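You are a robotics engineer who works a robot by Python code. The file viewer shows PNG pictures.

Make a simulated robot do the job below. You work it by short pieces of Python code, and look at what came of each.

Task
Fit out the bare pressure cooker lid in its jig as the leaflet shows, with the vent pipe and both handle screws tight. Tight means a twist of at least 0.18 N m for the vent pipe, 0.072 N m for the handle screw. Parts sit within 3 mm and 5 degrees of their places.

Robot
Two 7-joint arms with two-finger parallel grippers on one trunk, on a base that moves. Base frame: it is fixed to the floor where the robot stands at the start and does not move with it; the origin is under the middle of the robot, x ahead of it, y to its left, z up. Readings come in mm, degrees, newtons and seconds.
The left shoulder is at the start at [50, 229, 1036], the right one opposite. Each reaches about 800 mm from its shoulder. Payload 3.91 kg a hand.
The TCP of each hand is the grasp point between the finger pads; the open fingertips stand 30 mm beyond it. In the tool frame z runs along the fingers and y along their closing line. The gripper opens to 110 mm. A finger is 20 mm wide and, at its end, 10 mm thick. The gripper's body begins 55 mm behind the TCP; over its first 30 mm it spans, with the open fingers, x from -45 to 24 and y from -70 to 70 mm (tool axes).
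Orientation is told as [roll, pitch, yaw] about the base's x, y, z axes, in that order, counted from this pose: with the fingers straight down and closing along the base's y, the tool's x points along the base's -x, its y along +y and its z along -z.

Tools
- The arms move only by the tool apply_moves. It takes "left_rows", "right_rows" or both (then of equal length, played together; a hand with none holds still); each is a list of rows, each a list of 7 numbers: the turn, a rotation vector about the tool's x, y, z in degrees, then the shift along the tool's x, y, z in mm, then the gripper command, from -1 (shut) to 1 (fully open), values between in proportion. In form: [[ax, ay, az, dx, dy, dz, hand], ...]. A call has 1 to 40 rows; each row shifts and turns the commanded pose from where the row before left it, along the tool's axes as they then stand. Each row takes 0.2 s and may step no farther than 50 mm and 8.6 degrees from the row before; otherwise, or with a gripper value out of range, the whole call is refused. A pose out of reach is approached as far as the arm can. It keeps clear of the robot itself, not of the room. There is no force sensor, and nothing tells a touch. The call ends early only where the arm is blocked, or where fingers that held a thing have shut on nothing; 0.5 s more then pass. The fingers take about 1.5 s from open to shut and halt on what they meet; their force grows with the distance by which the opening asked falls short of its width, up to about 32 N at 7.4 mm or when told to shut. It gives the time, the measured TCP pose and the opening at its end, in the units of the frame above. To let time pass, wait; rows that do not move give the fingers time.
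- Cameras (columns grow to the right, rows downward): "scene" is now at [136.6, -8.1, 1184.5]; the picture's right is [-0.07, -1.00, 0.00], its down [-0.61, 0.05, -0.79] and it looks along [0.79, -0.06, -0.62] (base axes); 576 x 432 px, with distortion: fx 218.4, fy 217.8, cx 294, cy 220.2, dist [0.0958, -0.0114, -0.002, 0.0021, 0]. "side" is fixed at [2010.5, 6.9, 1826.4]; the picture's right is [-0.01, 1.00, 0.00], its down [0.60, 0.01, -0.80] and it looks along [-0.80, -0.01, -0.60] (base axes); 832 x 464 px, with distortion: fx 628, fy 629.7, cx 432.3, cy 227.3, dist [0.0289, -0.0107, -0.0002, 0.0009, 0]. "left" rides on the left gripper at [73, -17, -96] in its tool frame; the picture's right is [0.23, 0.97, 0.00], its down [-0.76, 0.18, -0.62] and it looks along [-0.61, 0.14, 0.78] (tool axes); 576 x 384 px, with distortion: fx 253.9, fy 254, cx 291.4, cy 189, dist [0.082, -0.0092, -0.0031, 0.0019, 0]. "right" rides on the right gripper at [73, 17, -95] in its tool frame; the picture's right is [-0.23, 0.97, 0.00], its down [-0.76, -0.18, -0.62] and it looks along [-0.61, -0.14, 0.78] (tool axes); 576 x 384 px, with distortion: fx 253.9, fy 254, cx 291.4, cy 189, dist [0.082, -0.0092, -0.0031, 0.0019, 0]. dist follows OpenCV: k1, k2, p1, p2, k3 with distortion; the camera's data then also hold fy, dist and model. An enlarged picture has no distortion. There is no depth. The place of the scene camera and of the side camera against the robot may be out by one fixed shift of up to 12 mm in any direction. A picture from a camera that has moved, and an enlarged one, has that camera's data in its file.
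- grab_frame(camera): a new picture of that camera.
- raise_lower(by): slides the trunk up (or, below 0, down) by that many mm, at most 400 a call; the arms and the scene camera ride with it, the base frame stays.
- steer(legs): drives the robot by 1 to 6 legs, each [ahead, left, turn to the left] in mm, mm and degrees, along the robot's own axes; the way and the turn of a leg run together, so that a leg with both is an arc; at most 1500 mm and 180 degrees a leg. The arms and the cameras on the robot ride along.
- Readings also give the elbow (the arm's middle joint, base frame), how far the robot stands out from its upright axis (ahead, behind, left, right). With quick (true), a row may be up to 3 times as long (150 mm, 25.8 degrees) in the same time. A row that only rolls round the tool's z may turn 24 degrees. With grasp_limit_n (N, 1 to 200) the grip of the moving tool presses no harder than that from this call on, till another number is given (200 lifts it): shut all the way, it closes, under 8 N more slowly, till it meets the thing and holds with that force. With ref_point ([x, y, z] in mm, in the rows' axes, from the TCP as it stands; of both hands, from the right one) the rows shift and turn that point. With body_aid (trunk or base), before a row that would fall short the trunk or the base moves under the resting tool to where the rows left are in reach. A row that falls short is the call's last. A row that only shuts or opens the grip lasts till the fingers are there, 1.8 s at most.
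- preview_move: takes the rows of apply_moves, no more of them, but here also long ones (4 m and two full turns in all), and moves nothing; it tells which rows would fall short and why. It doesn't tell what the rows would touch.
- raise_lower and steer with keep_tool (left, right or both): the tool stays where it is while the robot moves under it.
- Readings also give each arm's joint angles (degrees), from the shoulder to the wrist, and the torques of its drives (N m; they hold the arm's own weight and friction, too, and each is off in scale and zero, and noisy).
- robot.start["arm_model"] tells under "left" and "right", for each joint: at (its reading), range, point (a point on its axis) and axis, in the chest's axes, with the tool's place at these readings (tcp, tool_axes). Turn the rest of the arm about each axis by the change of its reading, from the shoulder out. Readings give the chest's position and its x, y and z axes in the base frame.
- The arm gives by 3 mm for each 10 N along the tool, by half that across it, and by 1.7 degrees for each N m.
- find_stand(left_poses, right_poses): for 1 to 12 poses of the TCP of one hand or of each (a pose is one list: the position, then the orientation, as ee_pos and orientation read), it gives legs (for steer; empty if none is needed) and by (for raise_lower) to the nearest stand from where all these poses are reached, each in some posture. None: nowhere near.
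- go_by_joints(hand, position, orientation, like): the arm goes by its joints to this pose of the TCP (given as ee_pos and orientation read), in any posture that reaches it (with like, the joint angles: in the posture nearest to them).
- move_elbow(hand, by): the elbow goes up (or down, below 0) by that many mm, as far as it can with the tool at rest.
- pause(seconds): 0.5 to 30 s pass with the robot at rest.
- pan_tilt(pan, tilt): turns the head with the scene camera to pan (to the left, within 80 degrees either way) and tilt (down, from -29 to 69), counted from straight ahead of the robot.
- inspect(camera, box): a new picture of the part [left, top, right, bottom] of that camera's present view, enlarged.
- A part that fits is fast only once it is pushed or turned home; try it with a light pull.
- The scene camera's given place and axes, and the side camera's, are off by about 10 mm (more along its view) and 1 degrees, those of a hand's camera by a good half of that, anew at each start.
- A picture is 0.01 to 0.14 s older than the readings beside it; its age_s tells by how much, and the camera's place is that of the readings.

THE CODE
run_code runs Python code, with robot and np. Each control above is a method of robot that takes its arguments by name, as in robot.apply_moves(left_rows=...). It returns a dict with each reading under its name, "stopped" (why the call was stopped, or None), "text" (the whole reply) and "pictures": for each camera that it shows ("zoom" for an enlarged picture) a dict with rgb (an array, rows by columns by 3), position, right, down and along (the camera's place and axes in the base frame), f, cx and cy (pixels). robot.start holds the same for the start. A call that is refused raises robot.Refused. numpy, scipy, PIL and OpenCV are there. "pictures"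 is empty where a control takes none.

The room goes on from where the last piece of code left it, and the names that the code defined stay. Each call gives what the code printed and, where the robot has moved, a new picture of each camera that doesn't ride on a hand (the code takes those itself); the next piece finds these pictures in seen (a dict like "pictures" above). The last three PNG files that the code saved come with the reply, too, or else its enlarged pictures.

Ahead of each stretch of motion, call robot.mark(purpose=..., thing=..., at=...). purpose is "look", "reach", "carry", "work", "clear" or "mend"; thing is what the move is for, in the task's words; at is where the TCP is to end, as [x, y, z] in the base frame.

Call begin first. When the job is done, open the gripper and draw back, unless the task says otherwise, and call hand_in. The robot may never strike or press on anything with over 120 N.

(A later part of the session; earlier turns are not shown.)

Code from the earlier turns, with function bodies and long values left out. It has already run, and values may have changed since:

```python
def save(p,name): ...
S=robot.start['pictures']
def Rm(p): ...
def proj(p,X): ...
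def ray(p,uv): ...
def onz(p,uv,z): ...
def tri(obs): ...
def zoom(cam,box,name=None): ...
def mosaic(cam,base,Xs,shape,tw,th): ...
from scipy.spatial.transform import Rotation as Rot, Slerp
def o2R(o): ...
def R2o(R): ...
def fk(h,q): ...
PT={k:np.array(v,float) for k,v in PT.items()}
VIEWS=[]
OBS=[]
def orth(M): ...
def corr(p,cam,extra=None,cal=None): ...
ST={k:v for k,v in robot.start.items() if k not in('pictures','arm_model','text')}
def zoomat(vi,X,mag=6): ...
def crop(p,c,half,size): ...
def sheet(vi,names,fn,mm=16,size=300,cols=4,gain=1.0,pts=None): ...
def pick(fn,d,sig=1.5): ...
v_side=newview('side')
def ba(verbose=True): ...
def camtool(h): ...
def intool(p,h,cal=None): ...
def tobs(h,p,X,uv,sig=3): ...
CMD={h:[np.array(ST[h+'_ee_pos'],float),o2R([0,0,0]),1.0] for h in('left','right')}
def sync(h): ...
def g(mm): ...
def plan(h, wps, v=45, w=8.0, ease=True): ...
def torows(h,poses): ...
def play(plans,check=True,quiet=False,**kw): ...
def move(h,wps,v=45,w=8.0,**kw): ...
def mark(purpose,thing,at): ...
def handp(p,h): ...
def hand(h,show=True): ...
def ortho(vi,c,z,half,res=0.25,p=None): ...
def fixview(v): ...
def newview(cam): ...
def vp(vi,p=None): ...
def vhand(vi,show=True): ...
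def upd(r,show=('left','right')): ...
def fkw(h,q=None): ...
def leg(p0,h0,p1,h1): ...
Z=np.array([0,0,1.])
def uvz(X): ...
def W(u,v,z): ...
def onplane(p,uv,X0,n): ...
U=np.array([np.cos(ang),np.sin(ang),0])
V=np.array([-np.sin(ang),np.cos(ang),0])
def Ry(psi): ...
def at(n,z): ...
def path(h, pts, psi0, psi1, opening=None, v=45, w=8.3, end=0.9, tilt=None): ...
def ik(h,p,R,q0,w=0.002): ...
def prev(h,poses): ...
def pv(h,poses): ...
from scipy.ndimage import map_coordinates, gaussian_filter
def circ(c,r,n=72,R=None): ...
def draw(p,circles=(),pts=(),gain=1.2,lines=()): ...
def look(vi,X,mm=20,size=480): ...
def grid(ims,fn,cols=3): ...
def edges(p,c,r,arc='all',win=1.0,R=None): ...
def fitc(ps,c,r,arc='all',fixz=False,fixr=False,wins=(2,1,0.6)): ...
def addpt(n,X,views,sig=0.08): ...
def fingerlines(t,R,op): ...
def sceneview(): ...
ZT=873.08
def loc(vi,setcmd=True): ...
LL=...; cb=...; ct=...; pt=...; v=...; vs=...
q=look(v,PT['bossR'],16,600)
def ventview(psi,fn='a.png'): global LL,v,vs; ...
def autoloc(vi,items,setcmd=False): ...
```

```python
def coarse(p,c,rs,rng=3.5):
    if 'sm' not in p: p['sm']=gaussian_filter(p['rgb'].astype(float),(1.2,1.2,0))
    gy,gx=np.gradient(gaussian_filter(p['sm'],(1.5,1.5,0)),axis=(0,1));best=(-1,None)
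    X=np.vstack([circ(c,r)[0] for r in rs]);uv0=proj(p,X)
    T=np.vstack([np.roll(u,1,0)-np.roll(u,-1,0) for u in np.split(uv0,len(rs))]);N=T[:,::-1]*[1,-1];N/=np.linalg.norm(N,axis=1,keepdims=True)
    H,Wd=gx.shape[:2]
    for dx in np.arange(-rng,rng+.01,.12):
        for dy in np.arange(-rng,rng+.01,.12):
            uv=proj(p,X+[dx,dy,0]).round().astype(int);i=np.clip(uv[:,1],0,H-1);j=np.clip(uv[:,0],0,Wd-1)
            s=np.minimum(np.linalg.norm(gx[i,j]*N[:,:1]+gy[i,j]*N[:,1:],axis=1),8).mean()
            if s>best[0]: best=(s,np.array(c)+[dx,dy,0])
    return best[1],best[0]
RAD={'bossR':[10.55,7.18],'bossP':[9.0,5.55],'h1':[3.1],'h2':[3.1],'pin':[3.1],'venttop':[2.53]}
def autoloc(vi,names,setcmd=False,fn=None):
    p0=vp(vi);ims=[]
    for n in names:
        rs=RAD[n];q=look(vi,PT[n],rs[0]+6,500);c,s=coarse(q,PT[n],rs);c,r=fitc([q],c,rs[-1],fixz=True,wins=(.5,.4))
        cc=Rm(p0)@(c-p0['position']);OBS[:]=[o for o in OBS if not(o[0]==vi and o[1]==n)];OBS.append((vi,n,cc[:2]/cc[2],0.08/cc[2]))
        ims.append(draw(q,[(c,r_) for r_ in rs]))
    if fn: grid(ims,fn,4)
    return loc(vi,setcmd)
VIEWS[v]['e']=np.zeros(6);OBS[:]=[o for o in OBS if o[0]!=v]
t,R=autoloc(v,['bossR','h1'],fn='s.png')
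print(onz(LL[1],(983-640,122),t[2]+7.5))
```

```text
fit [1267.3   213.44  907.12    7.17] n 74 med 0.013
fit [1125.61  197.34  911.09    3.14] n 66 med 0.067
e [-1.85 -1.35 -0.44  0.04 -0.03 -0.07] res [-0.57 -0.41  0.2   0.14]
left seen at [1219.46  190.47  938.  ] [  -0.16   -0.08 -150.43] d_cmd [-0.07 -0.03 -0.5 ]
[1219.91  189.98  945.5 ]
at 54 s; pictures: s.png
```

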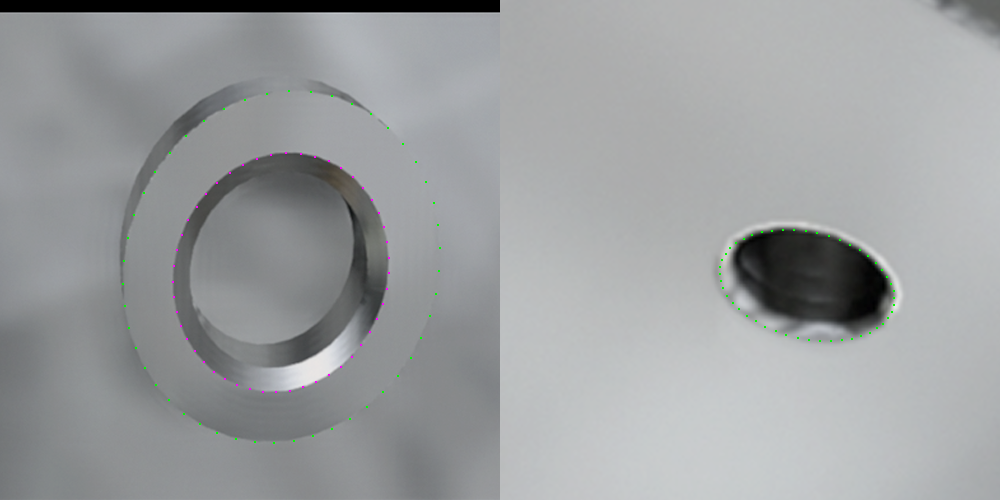

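```python
PSI={'left':305.}
def roll(h,deg,step=22,opening=None,pre=(),post=(),**kw):
    # clockwise from above for deg>0
    keep=[x.copy() if hasattr(x,'copy') else x for x in CMD[h]]
    ps=plan(h,pre) if pre else []
    p,R,gr=ps[-1] if ps else CMD[h]
    n=int(np.ceil(abs(deg)/step))
    for i in range(1,n+1): ps.append((p,R@Rot.from_euler('z',deg*i/n,degrees=True).as_matrix(),gr if opening is None else g(opening)))
    if post:
        CMD[h]=list(ps[-1]);ps+=plan(h,post);CMD[h]=keep
    r=play({h:ps},**kw);PSI[h]-=deg;return r
mark('work','vent pipe',at('stud',935.2))
roll('left',125,pre=[(at('stud',936.0),None,None,1.3)],grasp_limit_n=15)
ventview(180)
t,R=autoloc(v,['bossP','h1'],fn='s.png')
```

```text
left t 55.8 [1219.6  188.8  938.6] [-0.1  0.  84.5] open 25.6 d_cmd [ 0.07 -1.7   2.6 ] fk-cmd [ 0.22 -0.37  2.12] 
   q [ 128.9   72.9 -118.1  110.2  -76.8   95.1   35.4] tau [ 5.91 -6.67  3.84 -0.92  0.09 -0.21 -0.03] elbow [1400.2  424.1 1095.2]
fit [1162.16  195.5   907.09    5.6 ] n 73 med 0.02
fit [1126.09  199.15  911.09    3.12] n 69 med 0.08
e [ 0.43  0.46  0.77 -0.01 -0.02  0.02] res [ 0.91  0.08 -0.82  0.01]
left seen at [1219.73  189.95  938.29] [-0.13  0.05 84.43] d_cmd [ 0.2  -0.55  2.29]
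at 56 s; pictures: scene, side, a.png, s.png
```

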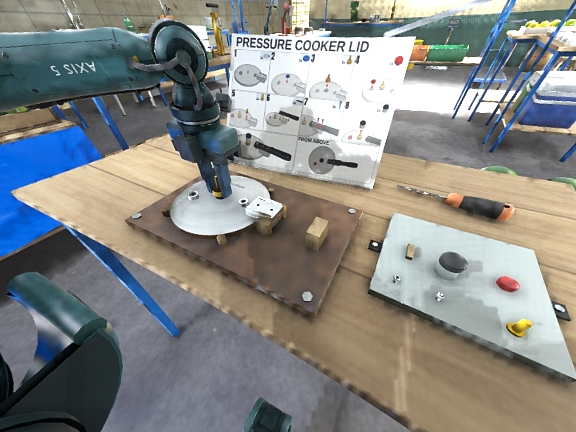

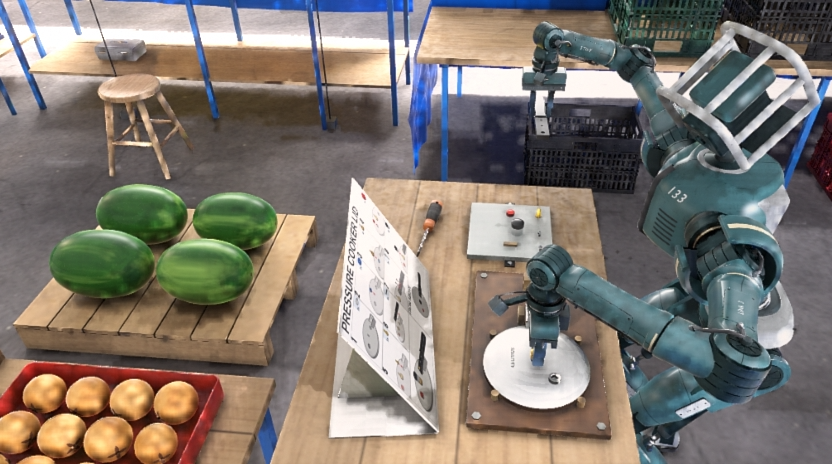

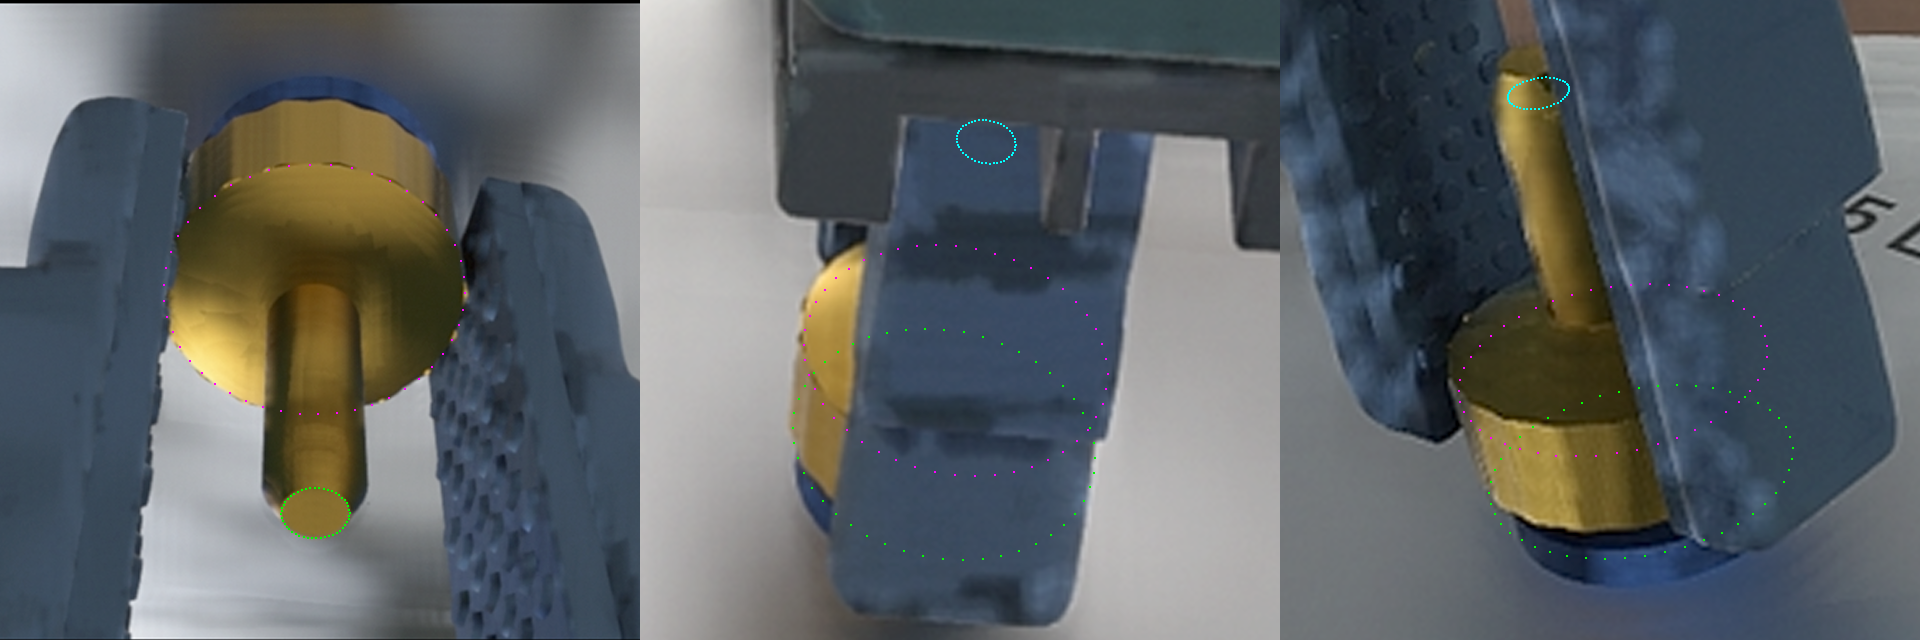

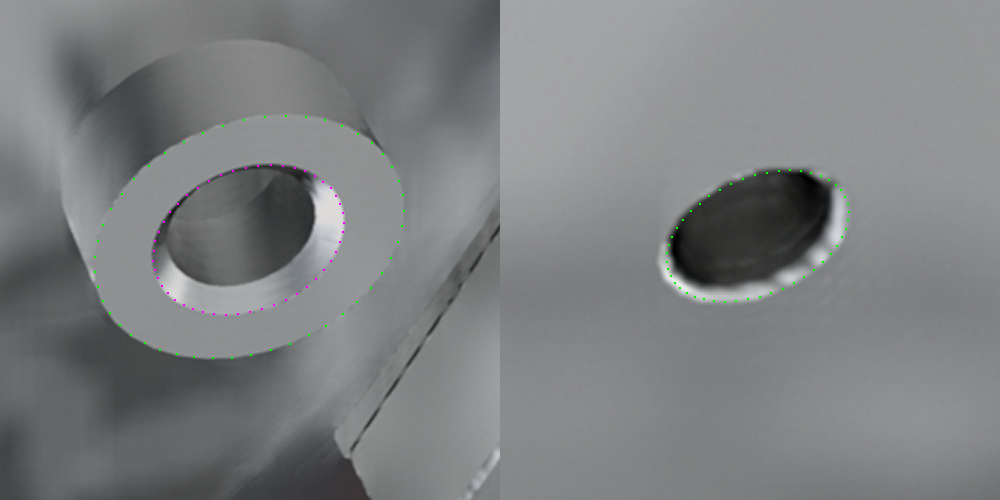

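```python
def ventz(uv,p):
    # height of a point on the stud axis
    o=p['position'];d=ray(p,uv)[0];s=((PT['stud'][:2]-o[:2])@d[:2])/(d[:2]@d[:2]);return o+s*d
print(ventz((1529-1280,62),LL[2]))
roll('left',200)
ventview(-20)
t,R=autoloc(v,['bossR','bossP'],fn='s.png')
```

```text
[1219.55  190.52  945.64]
left t 58.5 [1220.6  188.9  937.4] [  -0.1   -0.1 -115.8] open 25.6 d_cmd [ 1.07 -1.6   1.4 ] fk-cmd [0.83 0.06 0.93] 
   q [ 125.4   73.6 -114.1  110.2  -77.5   96.1 -164.8] tau [ 6.26 -7.08  3.4  -1.17  0.29  0.11 -0.02] elbow [1402.8  426.6 1091.2]
fit [1267.63  214.05  907.12    7.17] n 72 med 0.005
fit [1161.94  194.49  907.09    5.56] n 69 med 0.019
e [-0.73 -1.36 -0.59  0.03  0.   -0.12] res [-0.3  -0.91  0.15  0.63]
left seen at [1219.54  190.45  936.86] [  -0.24   -0.01 -115.81] d_cmd [ 0.02 -0.05  0.86]
at 58 s; pictures: scene, side, a.png, s.png
```

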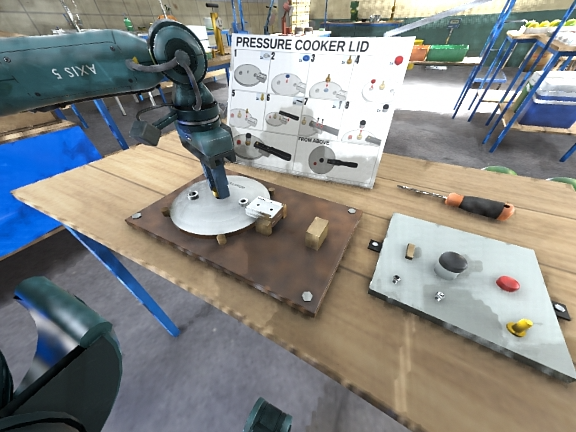

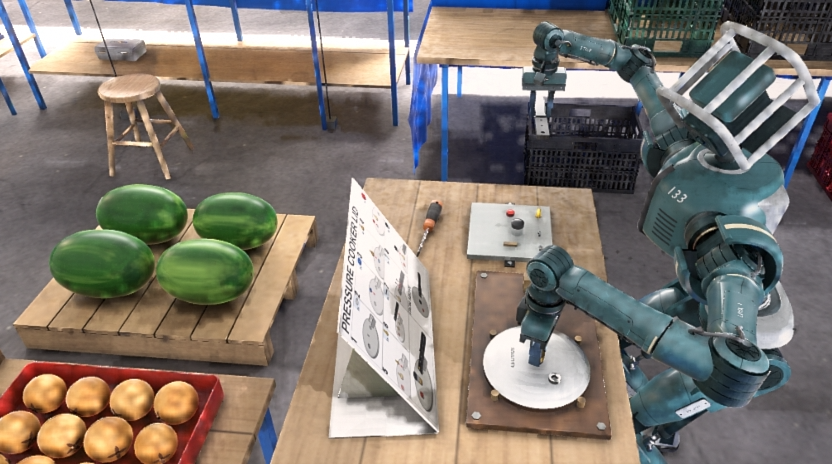

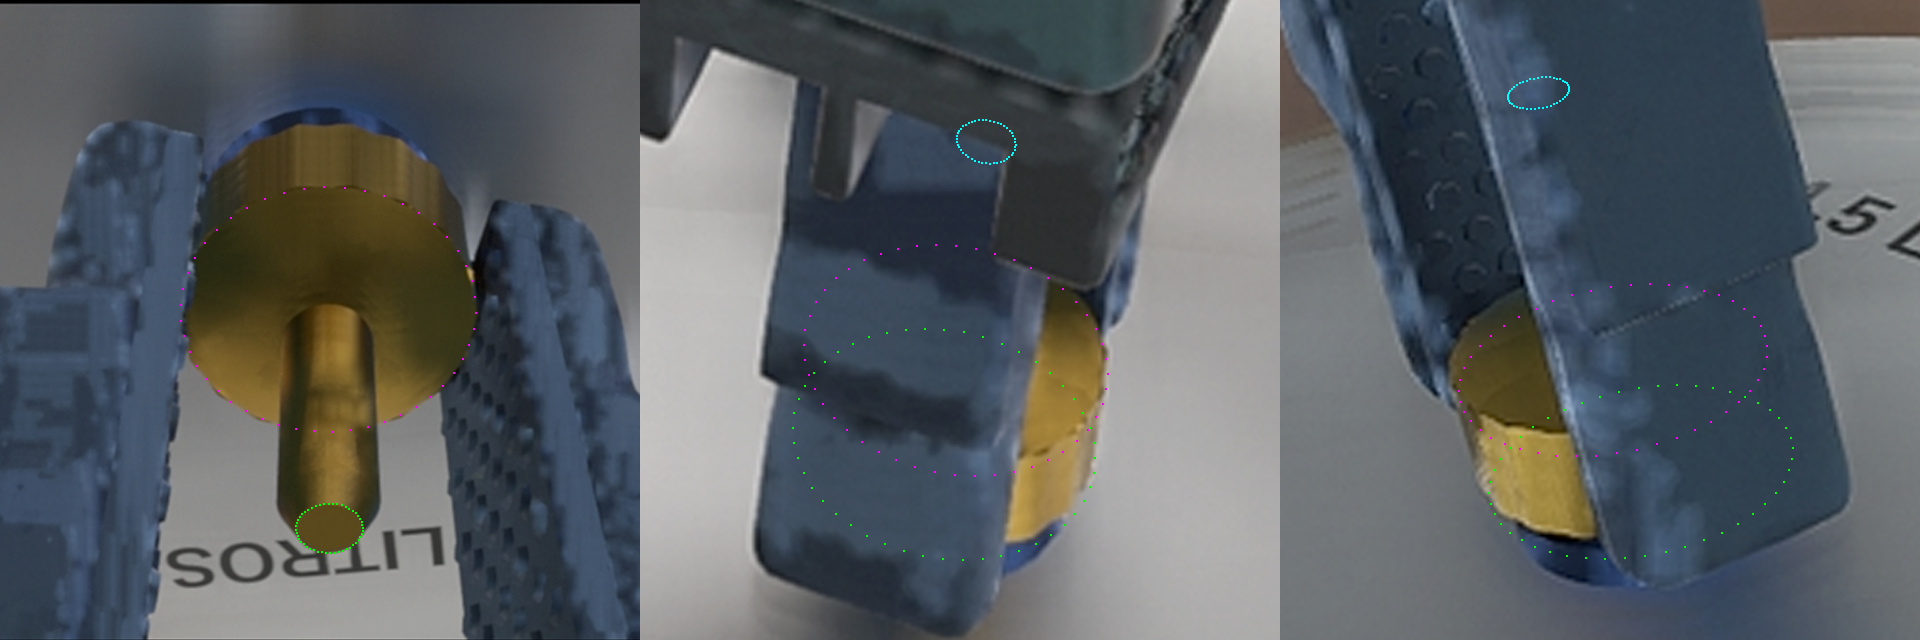

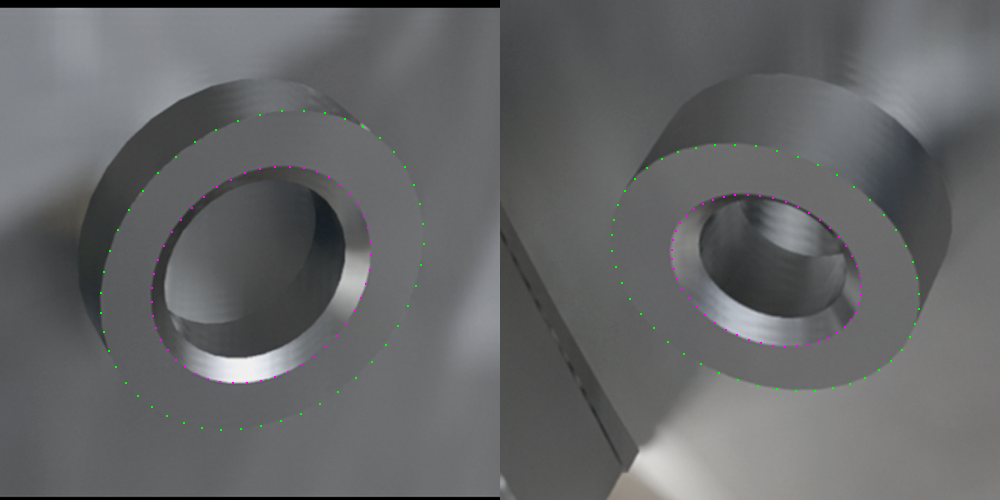

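```python
mark('work','vent pipe',at('stud',935.2))
roll('left',-324,step=23.5,pre=[(None,None,36)],post=[(at('stud',936.6),None,None),(None,None,0)])
roll('left',214,step=23.5,pre=[(at('stud',935.0),None,None)])
ventview(90)
t,R=autoloc(v,['bossP'],fn='s.png');print(PSI)
```

```text
left t 63.2 [1220.9  188.9  937.5] [   0.2    0.  -151.4] open 25.5 d_cmd [ 1.37 -1.6   0.9 ] fk-cmd [0.55 0.16 0.71] 
   q [ 133.5   72.3 -123.7  110.4  -75.9   93.4  159.1] tau [ 6.92 -8.22  4.33 -1.56 -0.02 -0.05  0.03] elbow [1401.8  430.4 1102.1]
left t 65.9 [1219.8  189.   937.1] [ 0.1  0.3 -5.8] open 25.1 d_cmd [ 0.27 -1.5   2.1 ] fk-cmd [ 0.39 -0.17  3.09] 
   q [ 128.9   73.  -118.1  110.1  -76.6   95.1  -55. ] tau [ 5.79 -7.26  3.78 -1.05  0.06  0.06 -0.03] elbow [1399.   429.4 1095.5]
fit [1163.01  195.35  907.09    5.56] n 71 med 0.015
e [ 0.87 -0.88 -0.62  0.04  0.03  0.01] res [ 0.18 -0.18]
left seen at [1219.18  190.2   936.35] [ 0.19  0.31 -5.8 ] d_cmd [-0.34 -0.3   1.35]
{'left': 90.0}
at 66 s; pictures: scene, side, a.png, s.png
```

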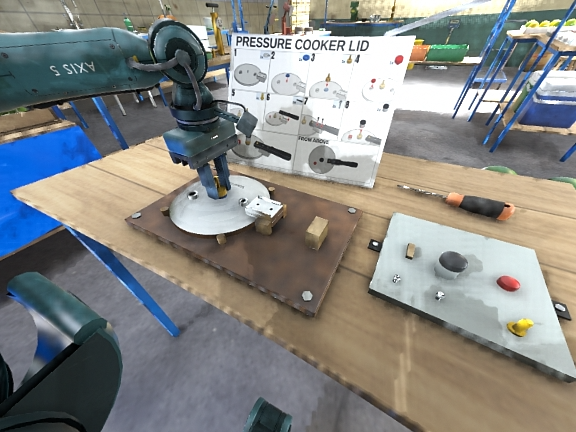

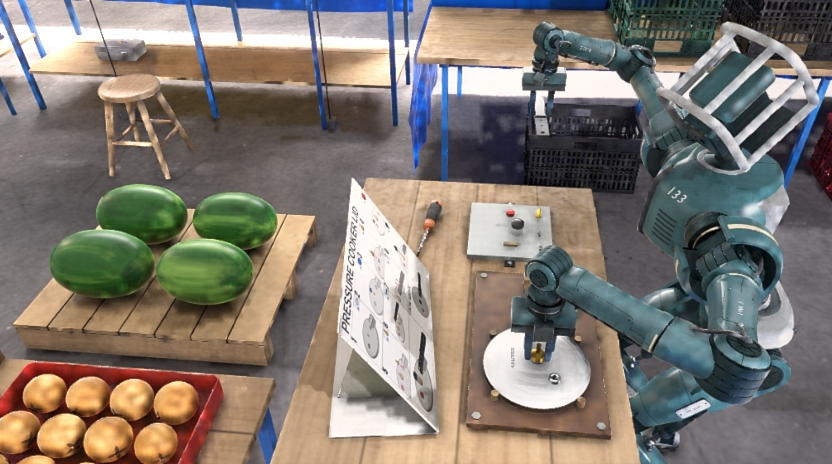

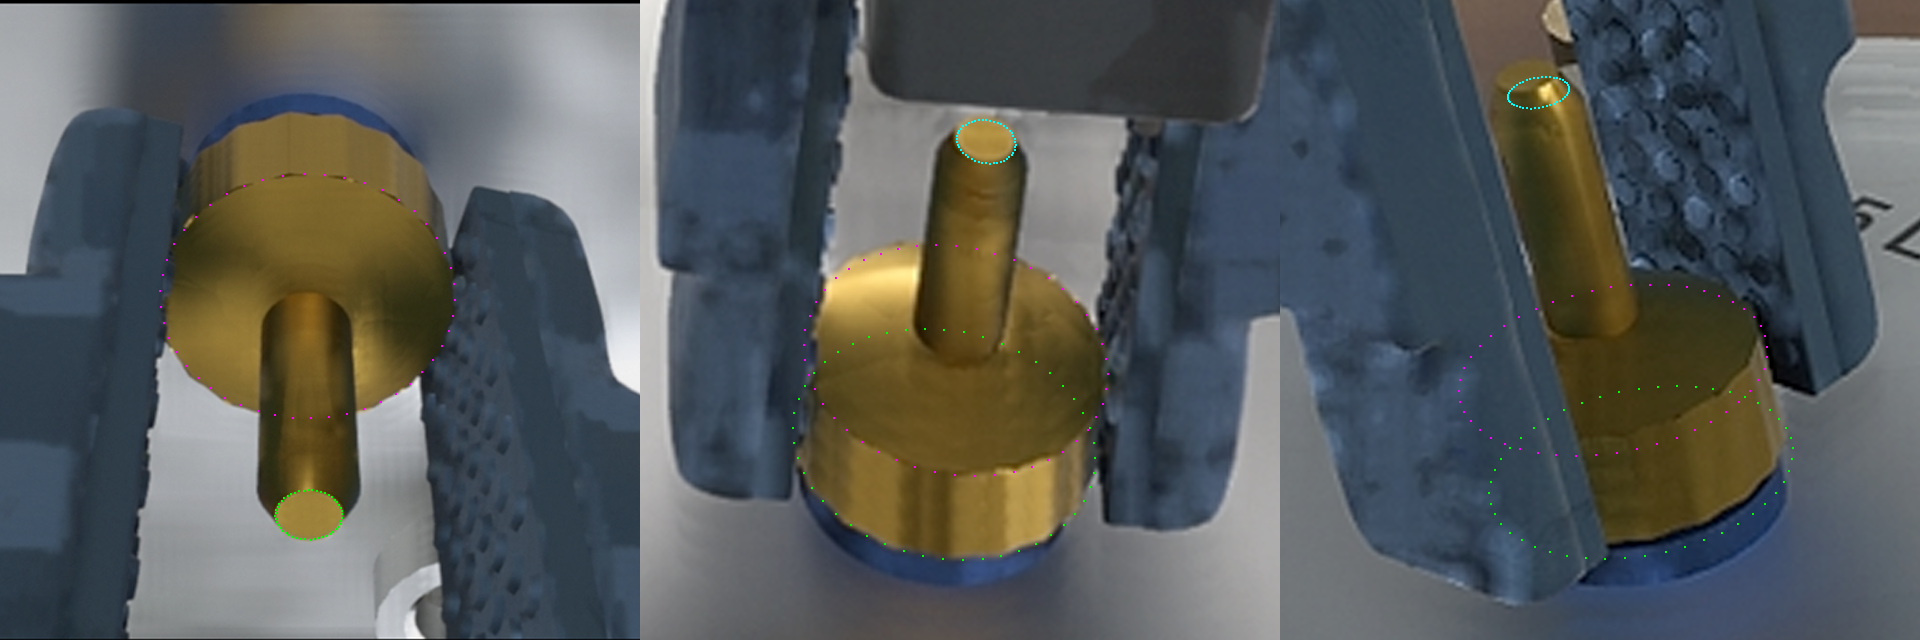

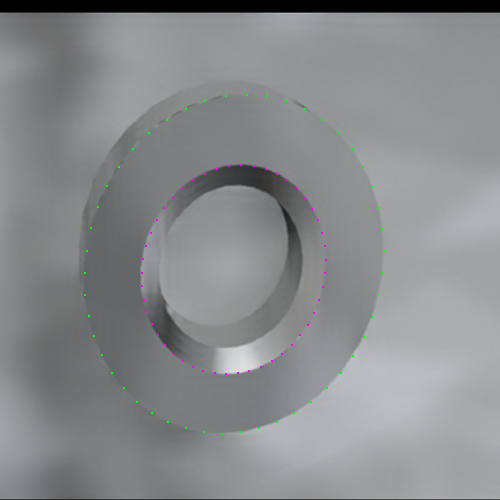

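```python
print(tri([(LL[1],(985-640,141)),(LL[2],(1527-1280,77))]))
for d in(66,45):
    roll('left',d,step=23.5)
    if abs(ST['left_joint torques'][6])>0.12: break
ventview(0);print(PSI)
```

```text
(array([1220.5 ,  190.24,  943.75]), [0.01, 0.01])
left t 66.9 [1220.1  189.3  936.8] [  0.1   0.1 -71.7] open 25.1 d_cmd [ 0.57 -1.2   1.8 ] fk-cmd [0.76 0.34 1.78] 
   q [ 125.7   73.5 -114.5  110.2  -77.4   96.1 -120.7] tau [ 5.65 -6.13  3.75 -1.05  0.05  0.17 -0.04] elbow [1401.6  426.8 1088.7]
left t 67.7 [1220.3  189.2  936.7] [   0.     0.3 -116.5] open 25.1 d_cmd [ 0.77 -1.3   1.7 ] fk-cmd [1.17 0.53 1.61] 
   q [ 125.    73.6 -113.7  110.2  -77.6   96.4 -165.4] tau [ 6.6  -7.11  4.26 -1.61  0.12  0.16 -0.02] elbow [1404.   424.1 1090.7]
{'left': -21.0}
at 68 s; pictures: scene, side, a.png
```

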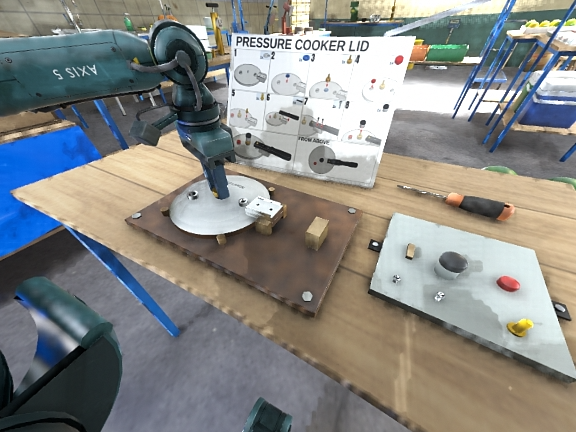

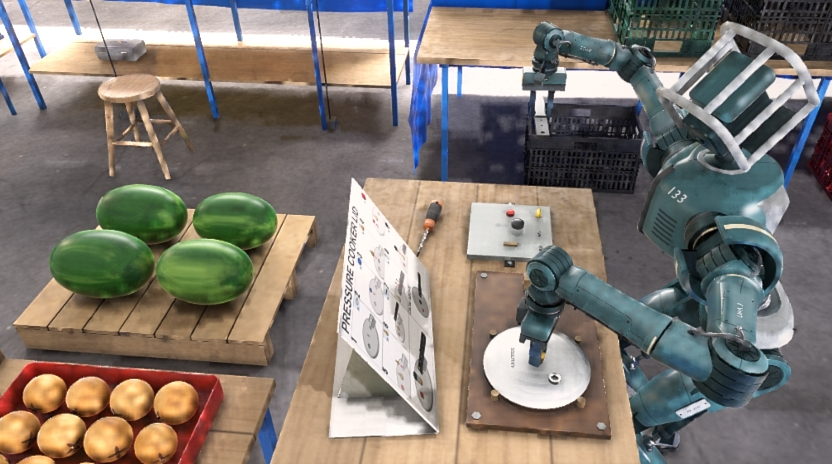

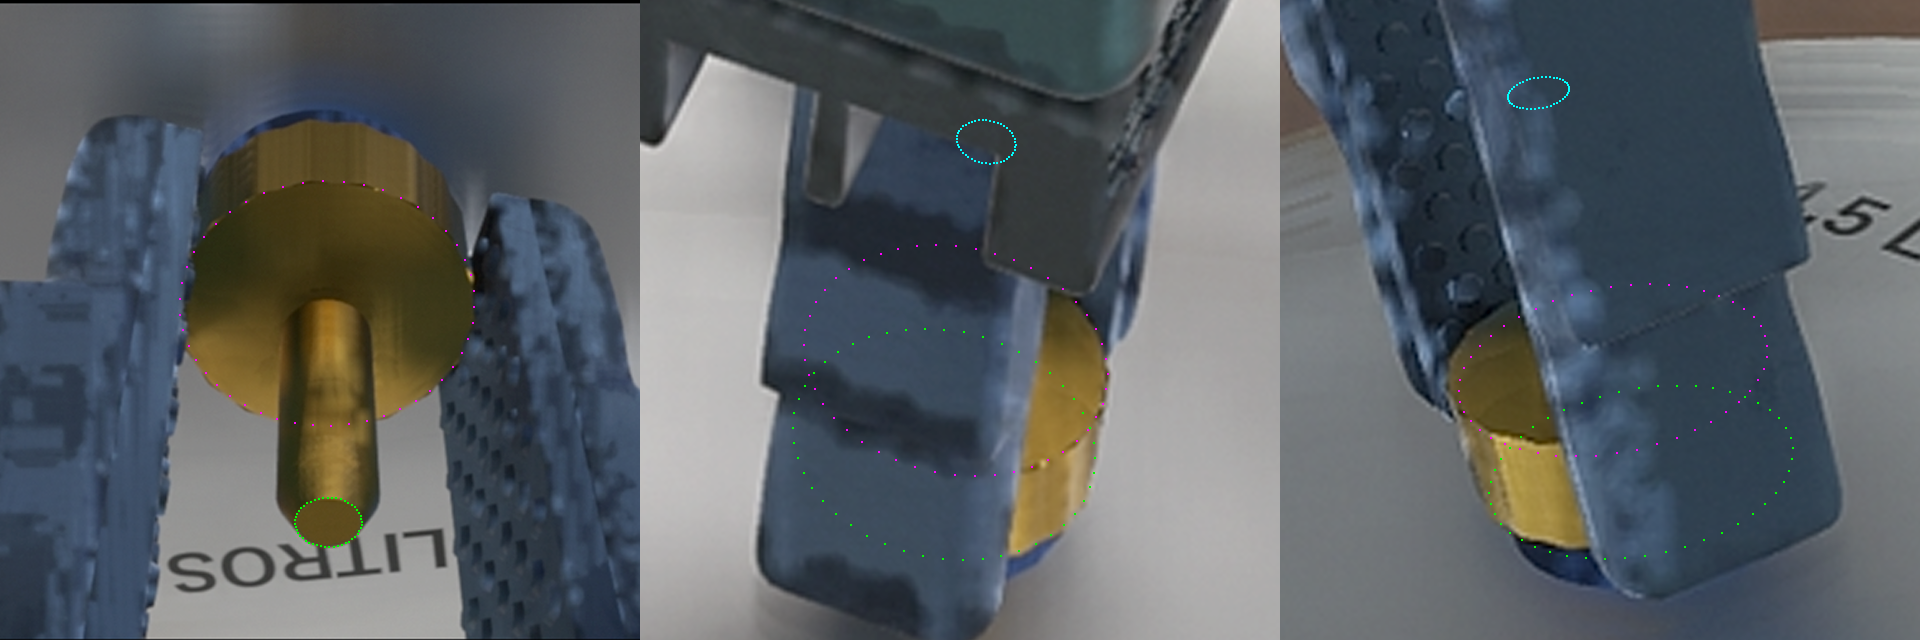

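```python
CMD['left'][0]=CMD['left'][0]+[0.8,-0.3,0.3]
mark('work','vent pipe',at('stud',935.2))
roll('left',-324,step=23.5,pre=[(None,None,36)],post=[(at('stud',935.8),None,None),(None,None,0)])
roll('left',141,step=23.5,pre=[(at('stud',934.8),None,None)])
for d in(47,47,47,42):
    if abs(ST['left_joint torques'][6])>0.12: break
    roll('left',d,step=23.5)
ventview(0);print(PSI)
```

```text
left t 72.5 [1219.6  190.   936. ] [   0.3    0.  -152.3] open 25.2 d_cmd [ 0.07 -0.5   0.2 ] fk-cmd [-0.13  0.06  0.6 ] 
   q [ 134.5   72.  -125.1  110.5  -75.7   92.8  158.3] tau [ 7.09 -7.42  4.3  -1.17 -0.04 -0.05  0.03] elbow [1401.5  429.9 1102.9]
left t 74.6 [1219.9  190.   935.5] [ 0.1 -0.2 66.2] open 25.1 d_cmd [ 0.37 -0.5   0.7 ] fk-cmd [ 0.42 -0.14  0.95] 
   q [ 129.2   72.9 -118.9  110.2  -76.7   94.7   17.1] tau [ 6.26 -6.95  3.91 -1.15  0.11 -0.16 -0.03] elbow [1398.8  427.6 1094.8]
left t 75.4 [1220.   188.4  935. ] [ 0.  -0.1 19.2] open 25.1 d_cmd [ 0.47 -2.1   0.2 ] fk-cmd [ 0.24 -0.21  1.34] 
   q [ 127.6   73.1 -116.9  110.3  -77.2   95.3  -29.7] tau [ 7.43 -6.52  4.5  -0.81  0.18  0.05  0.01] elbow [1400.6  426.1 1092.9]
left t 76.2 [1219.5  188.7  934.9] [  0.   -0.3 -27.6] open 25.1 d_cmd [-0.03 -1.8   0.1 ] fk-cmd [-0.16 -0.15  1.46] 
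   q [ 125.8   73.4 -114.7  110.4  -77.6   95.8  -76.4] tau [ 6.63 -6.85  4.41 -1.64  0.1   0.01 -0.03] elbow [1402.3  427.2 1092.1]
left t 77.1 [1219.8  188.6  934.7] [  0.   -0.2 -74.4] open 25.1 d_cmd [ 0.27 -1.9  -0.1 ] fk-cmd [-0.07 -0.02  1.56] 
   q [ 124.6   73.7 -113.2  110.5  -77.9   96.1 -123.1] tau [ 6.88 -5.39  4.16 -1.66 -0.01  0.22 -0.05] elbow [1402.2  429.2 1087.1]
left t 78.0 [1219.9  188.7  934.6] [   0.    -0.4 -116.6] open 25.1 d_cmd [ 0.37 -1.8  -0.2 ] fk-cmd [0.51 0.47 0.54] 
   q [ 124.3   73.9 -113.   110.5  -77.9   96.1 -165.2] tau [ 6.8  -6.21  4.09 -2.05  0.04  0.44  0.01] elbow [1402.2  429.2 1087.1]
{'left': -21.0}
at 78 s; pictures: scene, side, a.png
```

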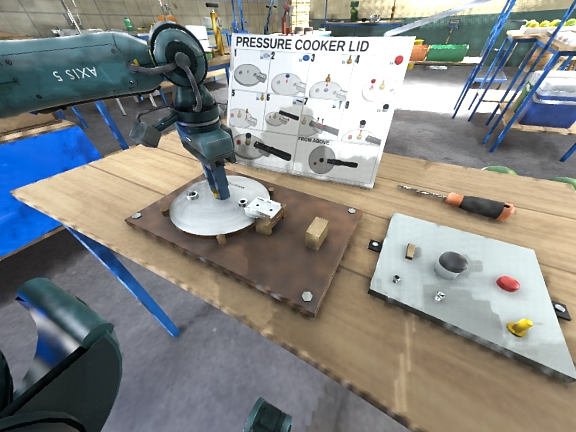

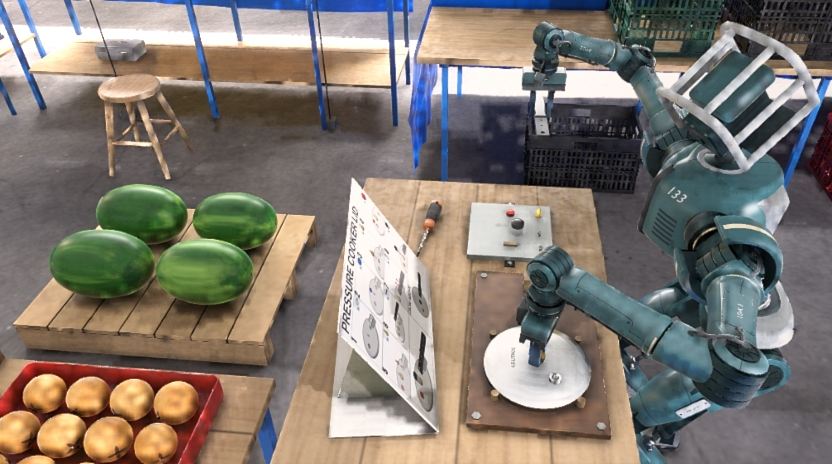

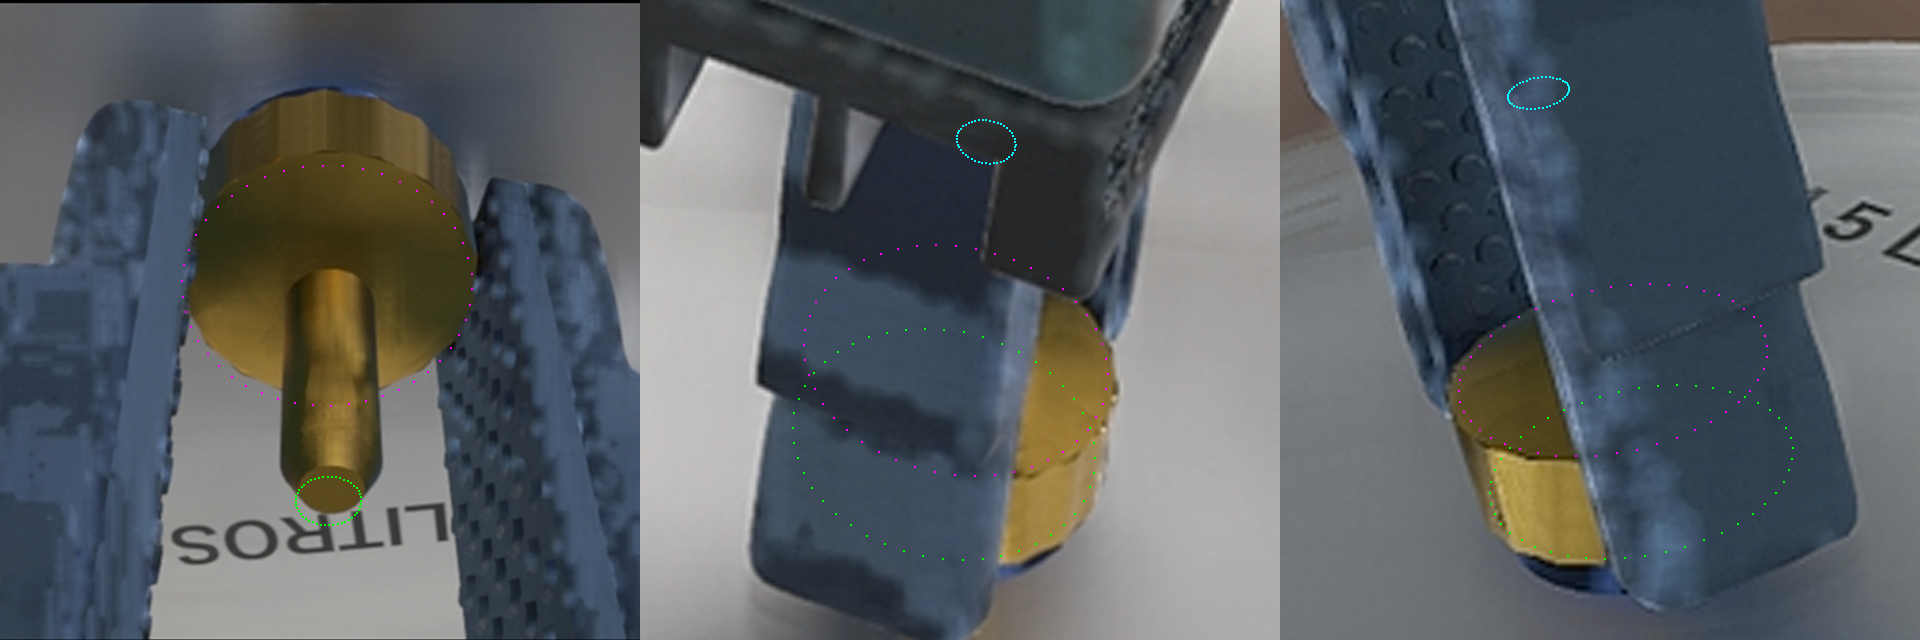

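```python
def tz(h,X,mm=18,size=700):
    # enlarged hand camera picture in the tool frame
    base=intool(S[h],h);u=proj(base,X)[0];z=intool(zoom(h,[u[0]-48,u[1]-32,u[0]+48,u[1]+32]),h)
    d=(np.array(X)-z['position'])@z['along'];return crop(z,proj(z,X)[0],mm*z['f']/d,size)
A=tz('left',[3,0,25]);As=look(vs,at('stud',906),16,700)
r=roll('left',5.5);print(r['text'].splitlines()[-1])
B=tz('left',[3,0,25])
grid([draw(A,gain=1.5),draw(B,gain=1.5),draw(As,gain=1.4)],'a.png')
```

```text
left t 78.6 [1219.8  188.8  934.6] [  -0.2   -0.2 -122.1] open 25.7 d_cmd [ 0.27 -1.7  -0.2 ] fk-cmd [0.14 0.23 0.67] 
   q [ 123.8   73.9 -112.4  110.5  -78.    96.2 -170.8] tau [ 6.66 -5.95  4.41 -1.45  0.    0.11 -0.01] elbow [1402.5  426.6 1086.8]
head pan, tilt: [28.0, 42.0]
at 79 s; pictures: scene, side
```

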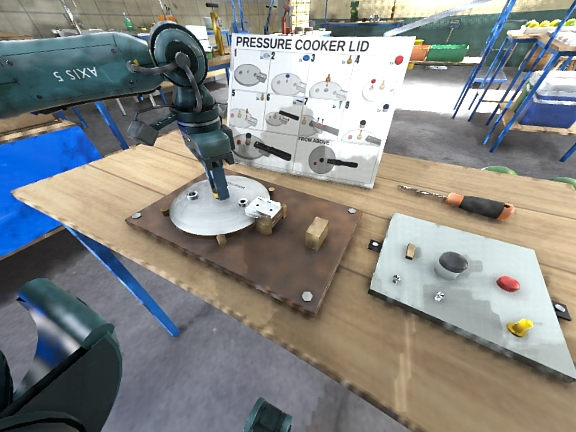

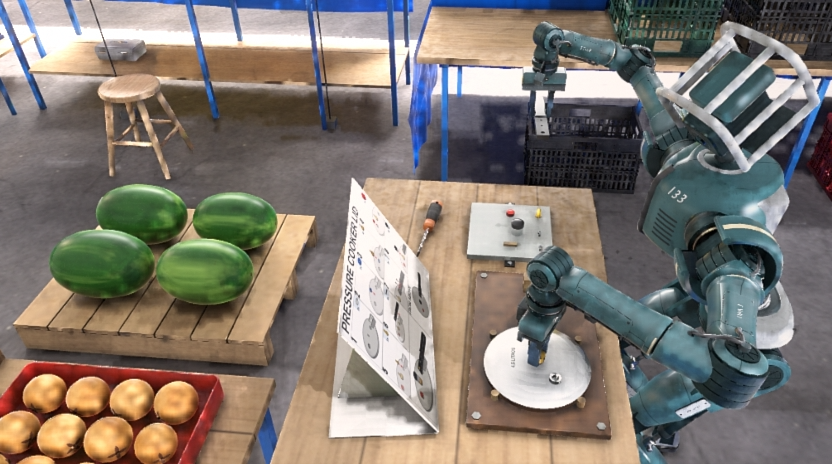

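View /workdir/runs/start0/a.png

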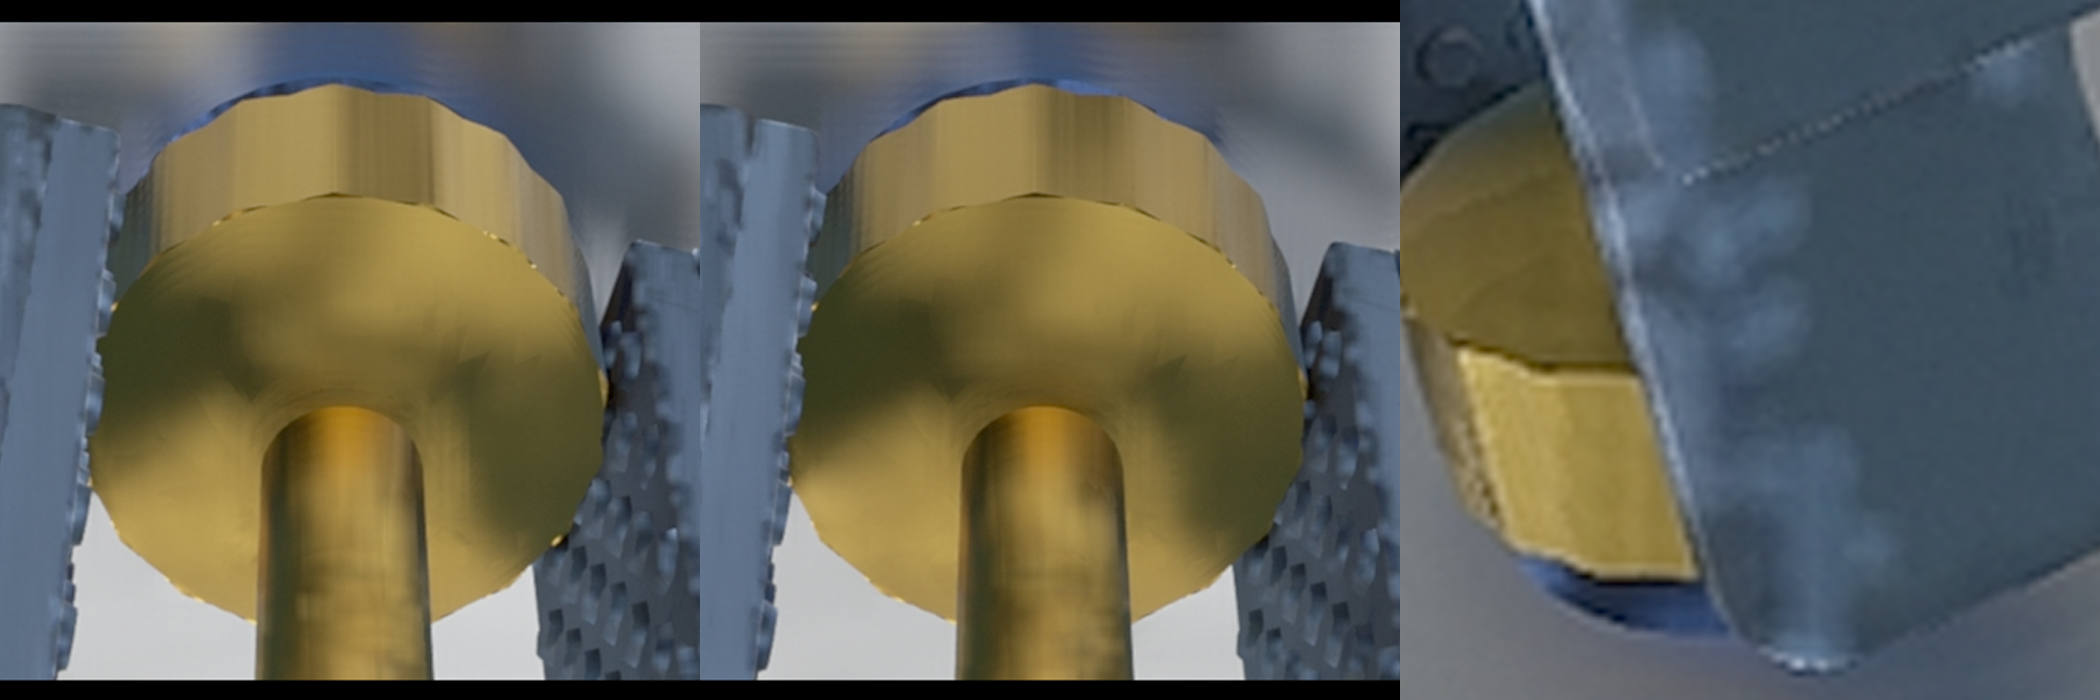

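```python
CMD['left'][0]=CMD['left'][0]+[0,-0.4,0]
mark('work','vent pipe',at('stud',934.5))
roll('left',-260,step=23.7,pre=[(None,None,36)],post=[(at('stud',934.6),None,None),(None,None,0)])
ims=[draw(tz('left',[3,0,25],16,480),gain=1.5)]
for d in(47,47,47,47,36,36):
    roll('left',d,step=23.5);ims.append(draw(tz('left',[3,0,25],16,480),gain=1.5))
    if abs(ST['left_joint torques'][6])>0.09 or len(ims)==4: break
grid(ims,'a.png',4);print(PSI)
```

```text
left t 82.7 [1219.2  189.7  934.9] [  0.   -0.1 138.1] open 25.8 d_cmd [-0.33 -0.8   0.3 ] fk-cmd [-0.02 -0.01  0.61] 
   q [ 132.4   72.4 -122.8  110.4  -76.1   93.4   88.9] tau [ 7.   -7.74  4.34 -1.78  0.12 -0.04  0.  ] elbow [1400.   428.4 1099. ]
left t 83.9 [1219.2  189.6  934.7] [ 0.   0.  91.1] open 25.8 d_cmd [-0.33 -0.9   0.1 ] fk-cmd [-0.15  0.39  0.06] 
   q [ 130.5   72.7 -120.6  110.5  -76.6   94.1   42. ] tau [ 7.84 -7.74  4.96 -1.85 -0.02  0.    0.06] elbow [1401.8  429.2 1100. ]
left t 84.7 [1219.1  189.4  934.6] [-0.1  0.  44.1] open 25.8 d_cmd [-0.43 -1.1   0.  ] fk-cmd [-0.54  0.13  0.44] 
   q [ 129.4   72.9 -119.2  110.5  -76.8   94.4   -4.9] tau [ 7.69 -7.72  5.04 -2.08  0.05  0.07 -0.04] elbow [1402.   427.9 1097.6]
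left t 85.6 [1220.8  189.7  935.7] [-0.2  0.1 -3.2] open 26.4 d_cmd [ 1.27 -0.8   1.1 ] fk-cmd [0.42 0.42 1.77] 
   q [ 128.2   73.4 -117.4  110.6  -77.2   95.   -52.2] tau [ 7.41 -6.84  4.81 -1.09  0.16  0.2  -0.04] elbow [1402.1  428.2 1094. ]
{'left': 92.5}
at 86 s; pictures: scene, side, a.png
```

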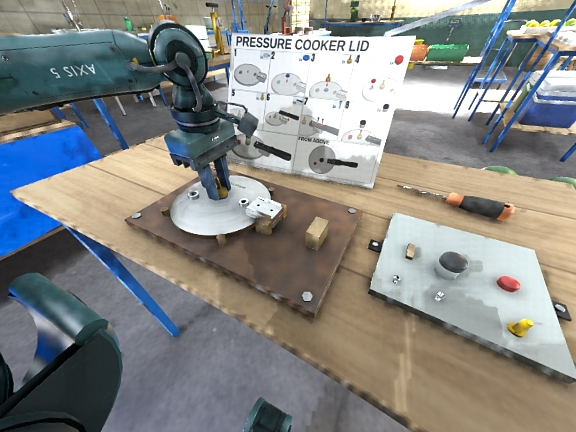

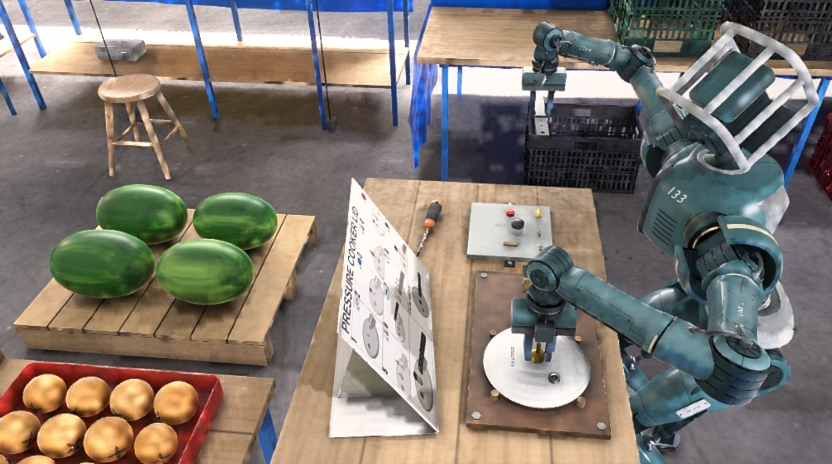

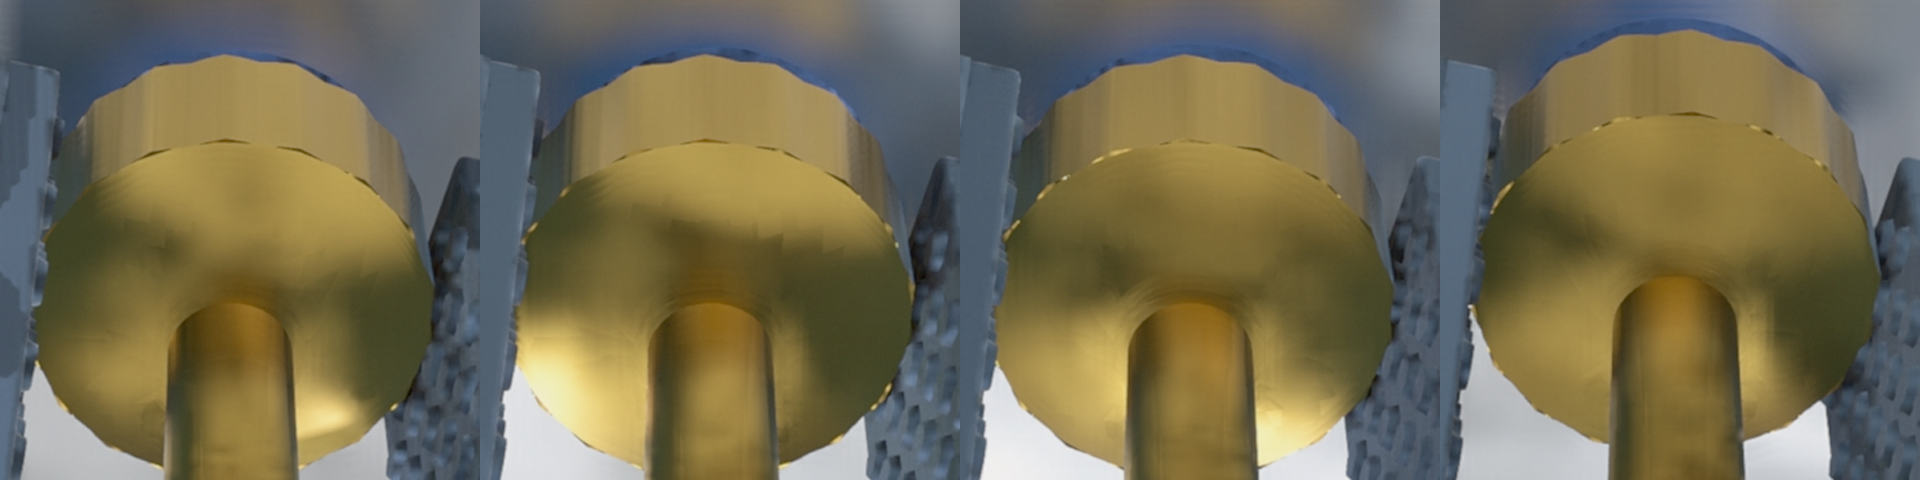

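```python
ims=[draw(tz('left',[3,0,25],16,480),gain=1.5)]
roll('left',5);ims.append(draw(tz('left',[3,0,25],16,480),gain=1.5))
print(R2o(CMD['left'][1]))
grid(ims,'a.png',4)
```

```text
left t 87.0 [1220.6  189.8  935.8] [-0.1  0.  -8.1] open 25.4 d_cmd [ 1.07 -0.7   1.2 ] fk-cmd [0.15 0.35 1.37] 
   q [ 127.7   73.4 -116.9  110.6  -77.3   95.1  -56.9] tau [ 5.88 -7.28  4.   -1.17 -0.02 -0.29 -0.07] elbow [1402.8  429.1 1092.2]
[ 0.    0.   -8.08]
at 87 s; pictures: scene, side, a.png
```

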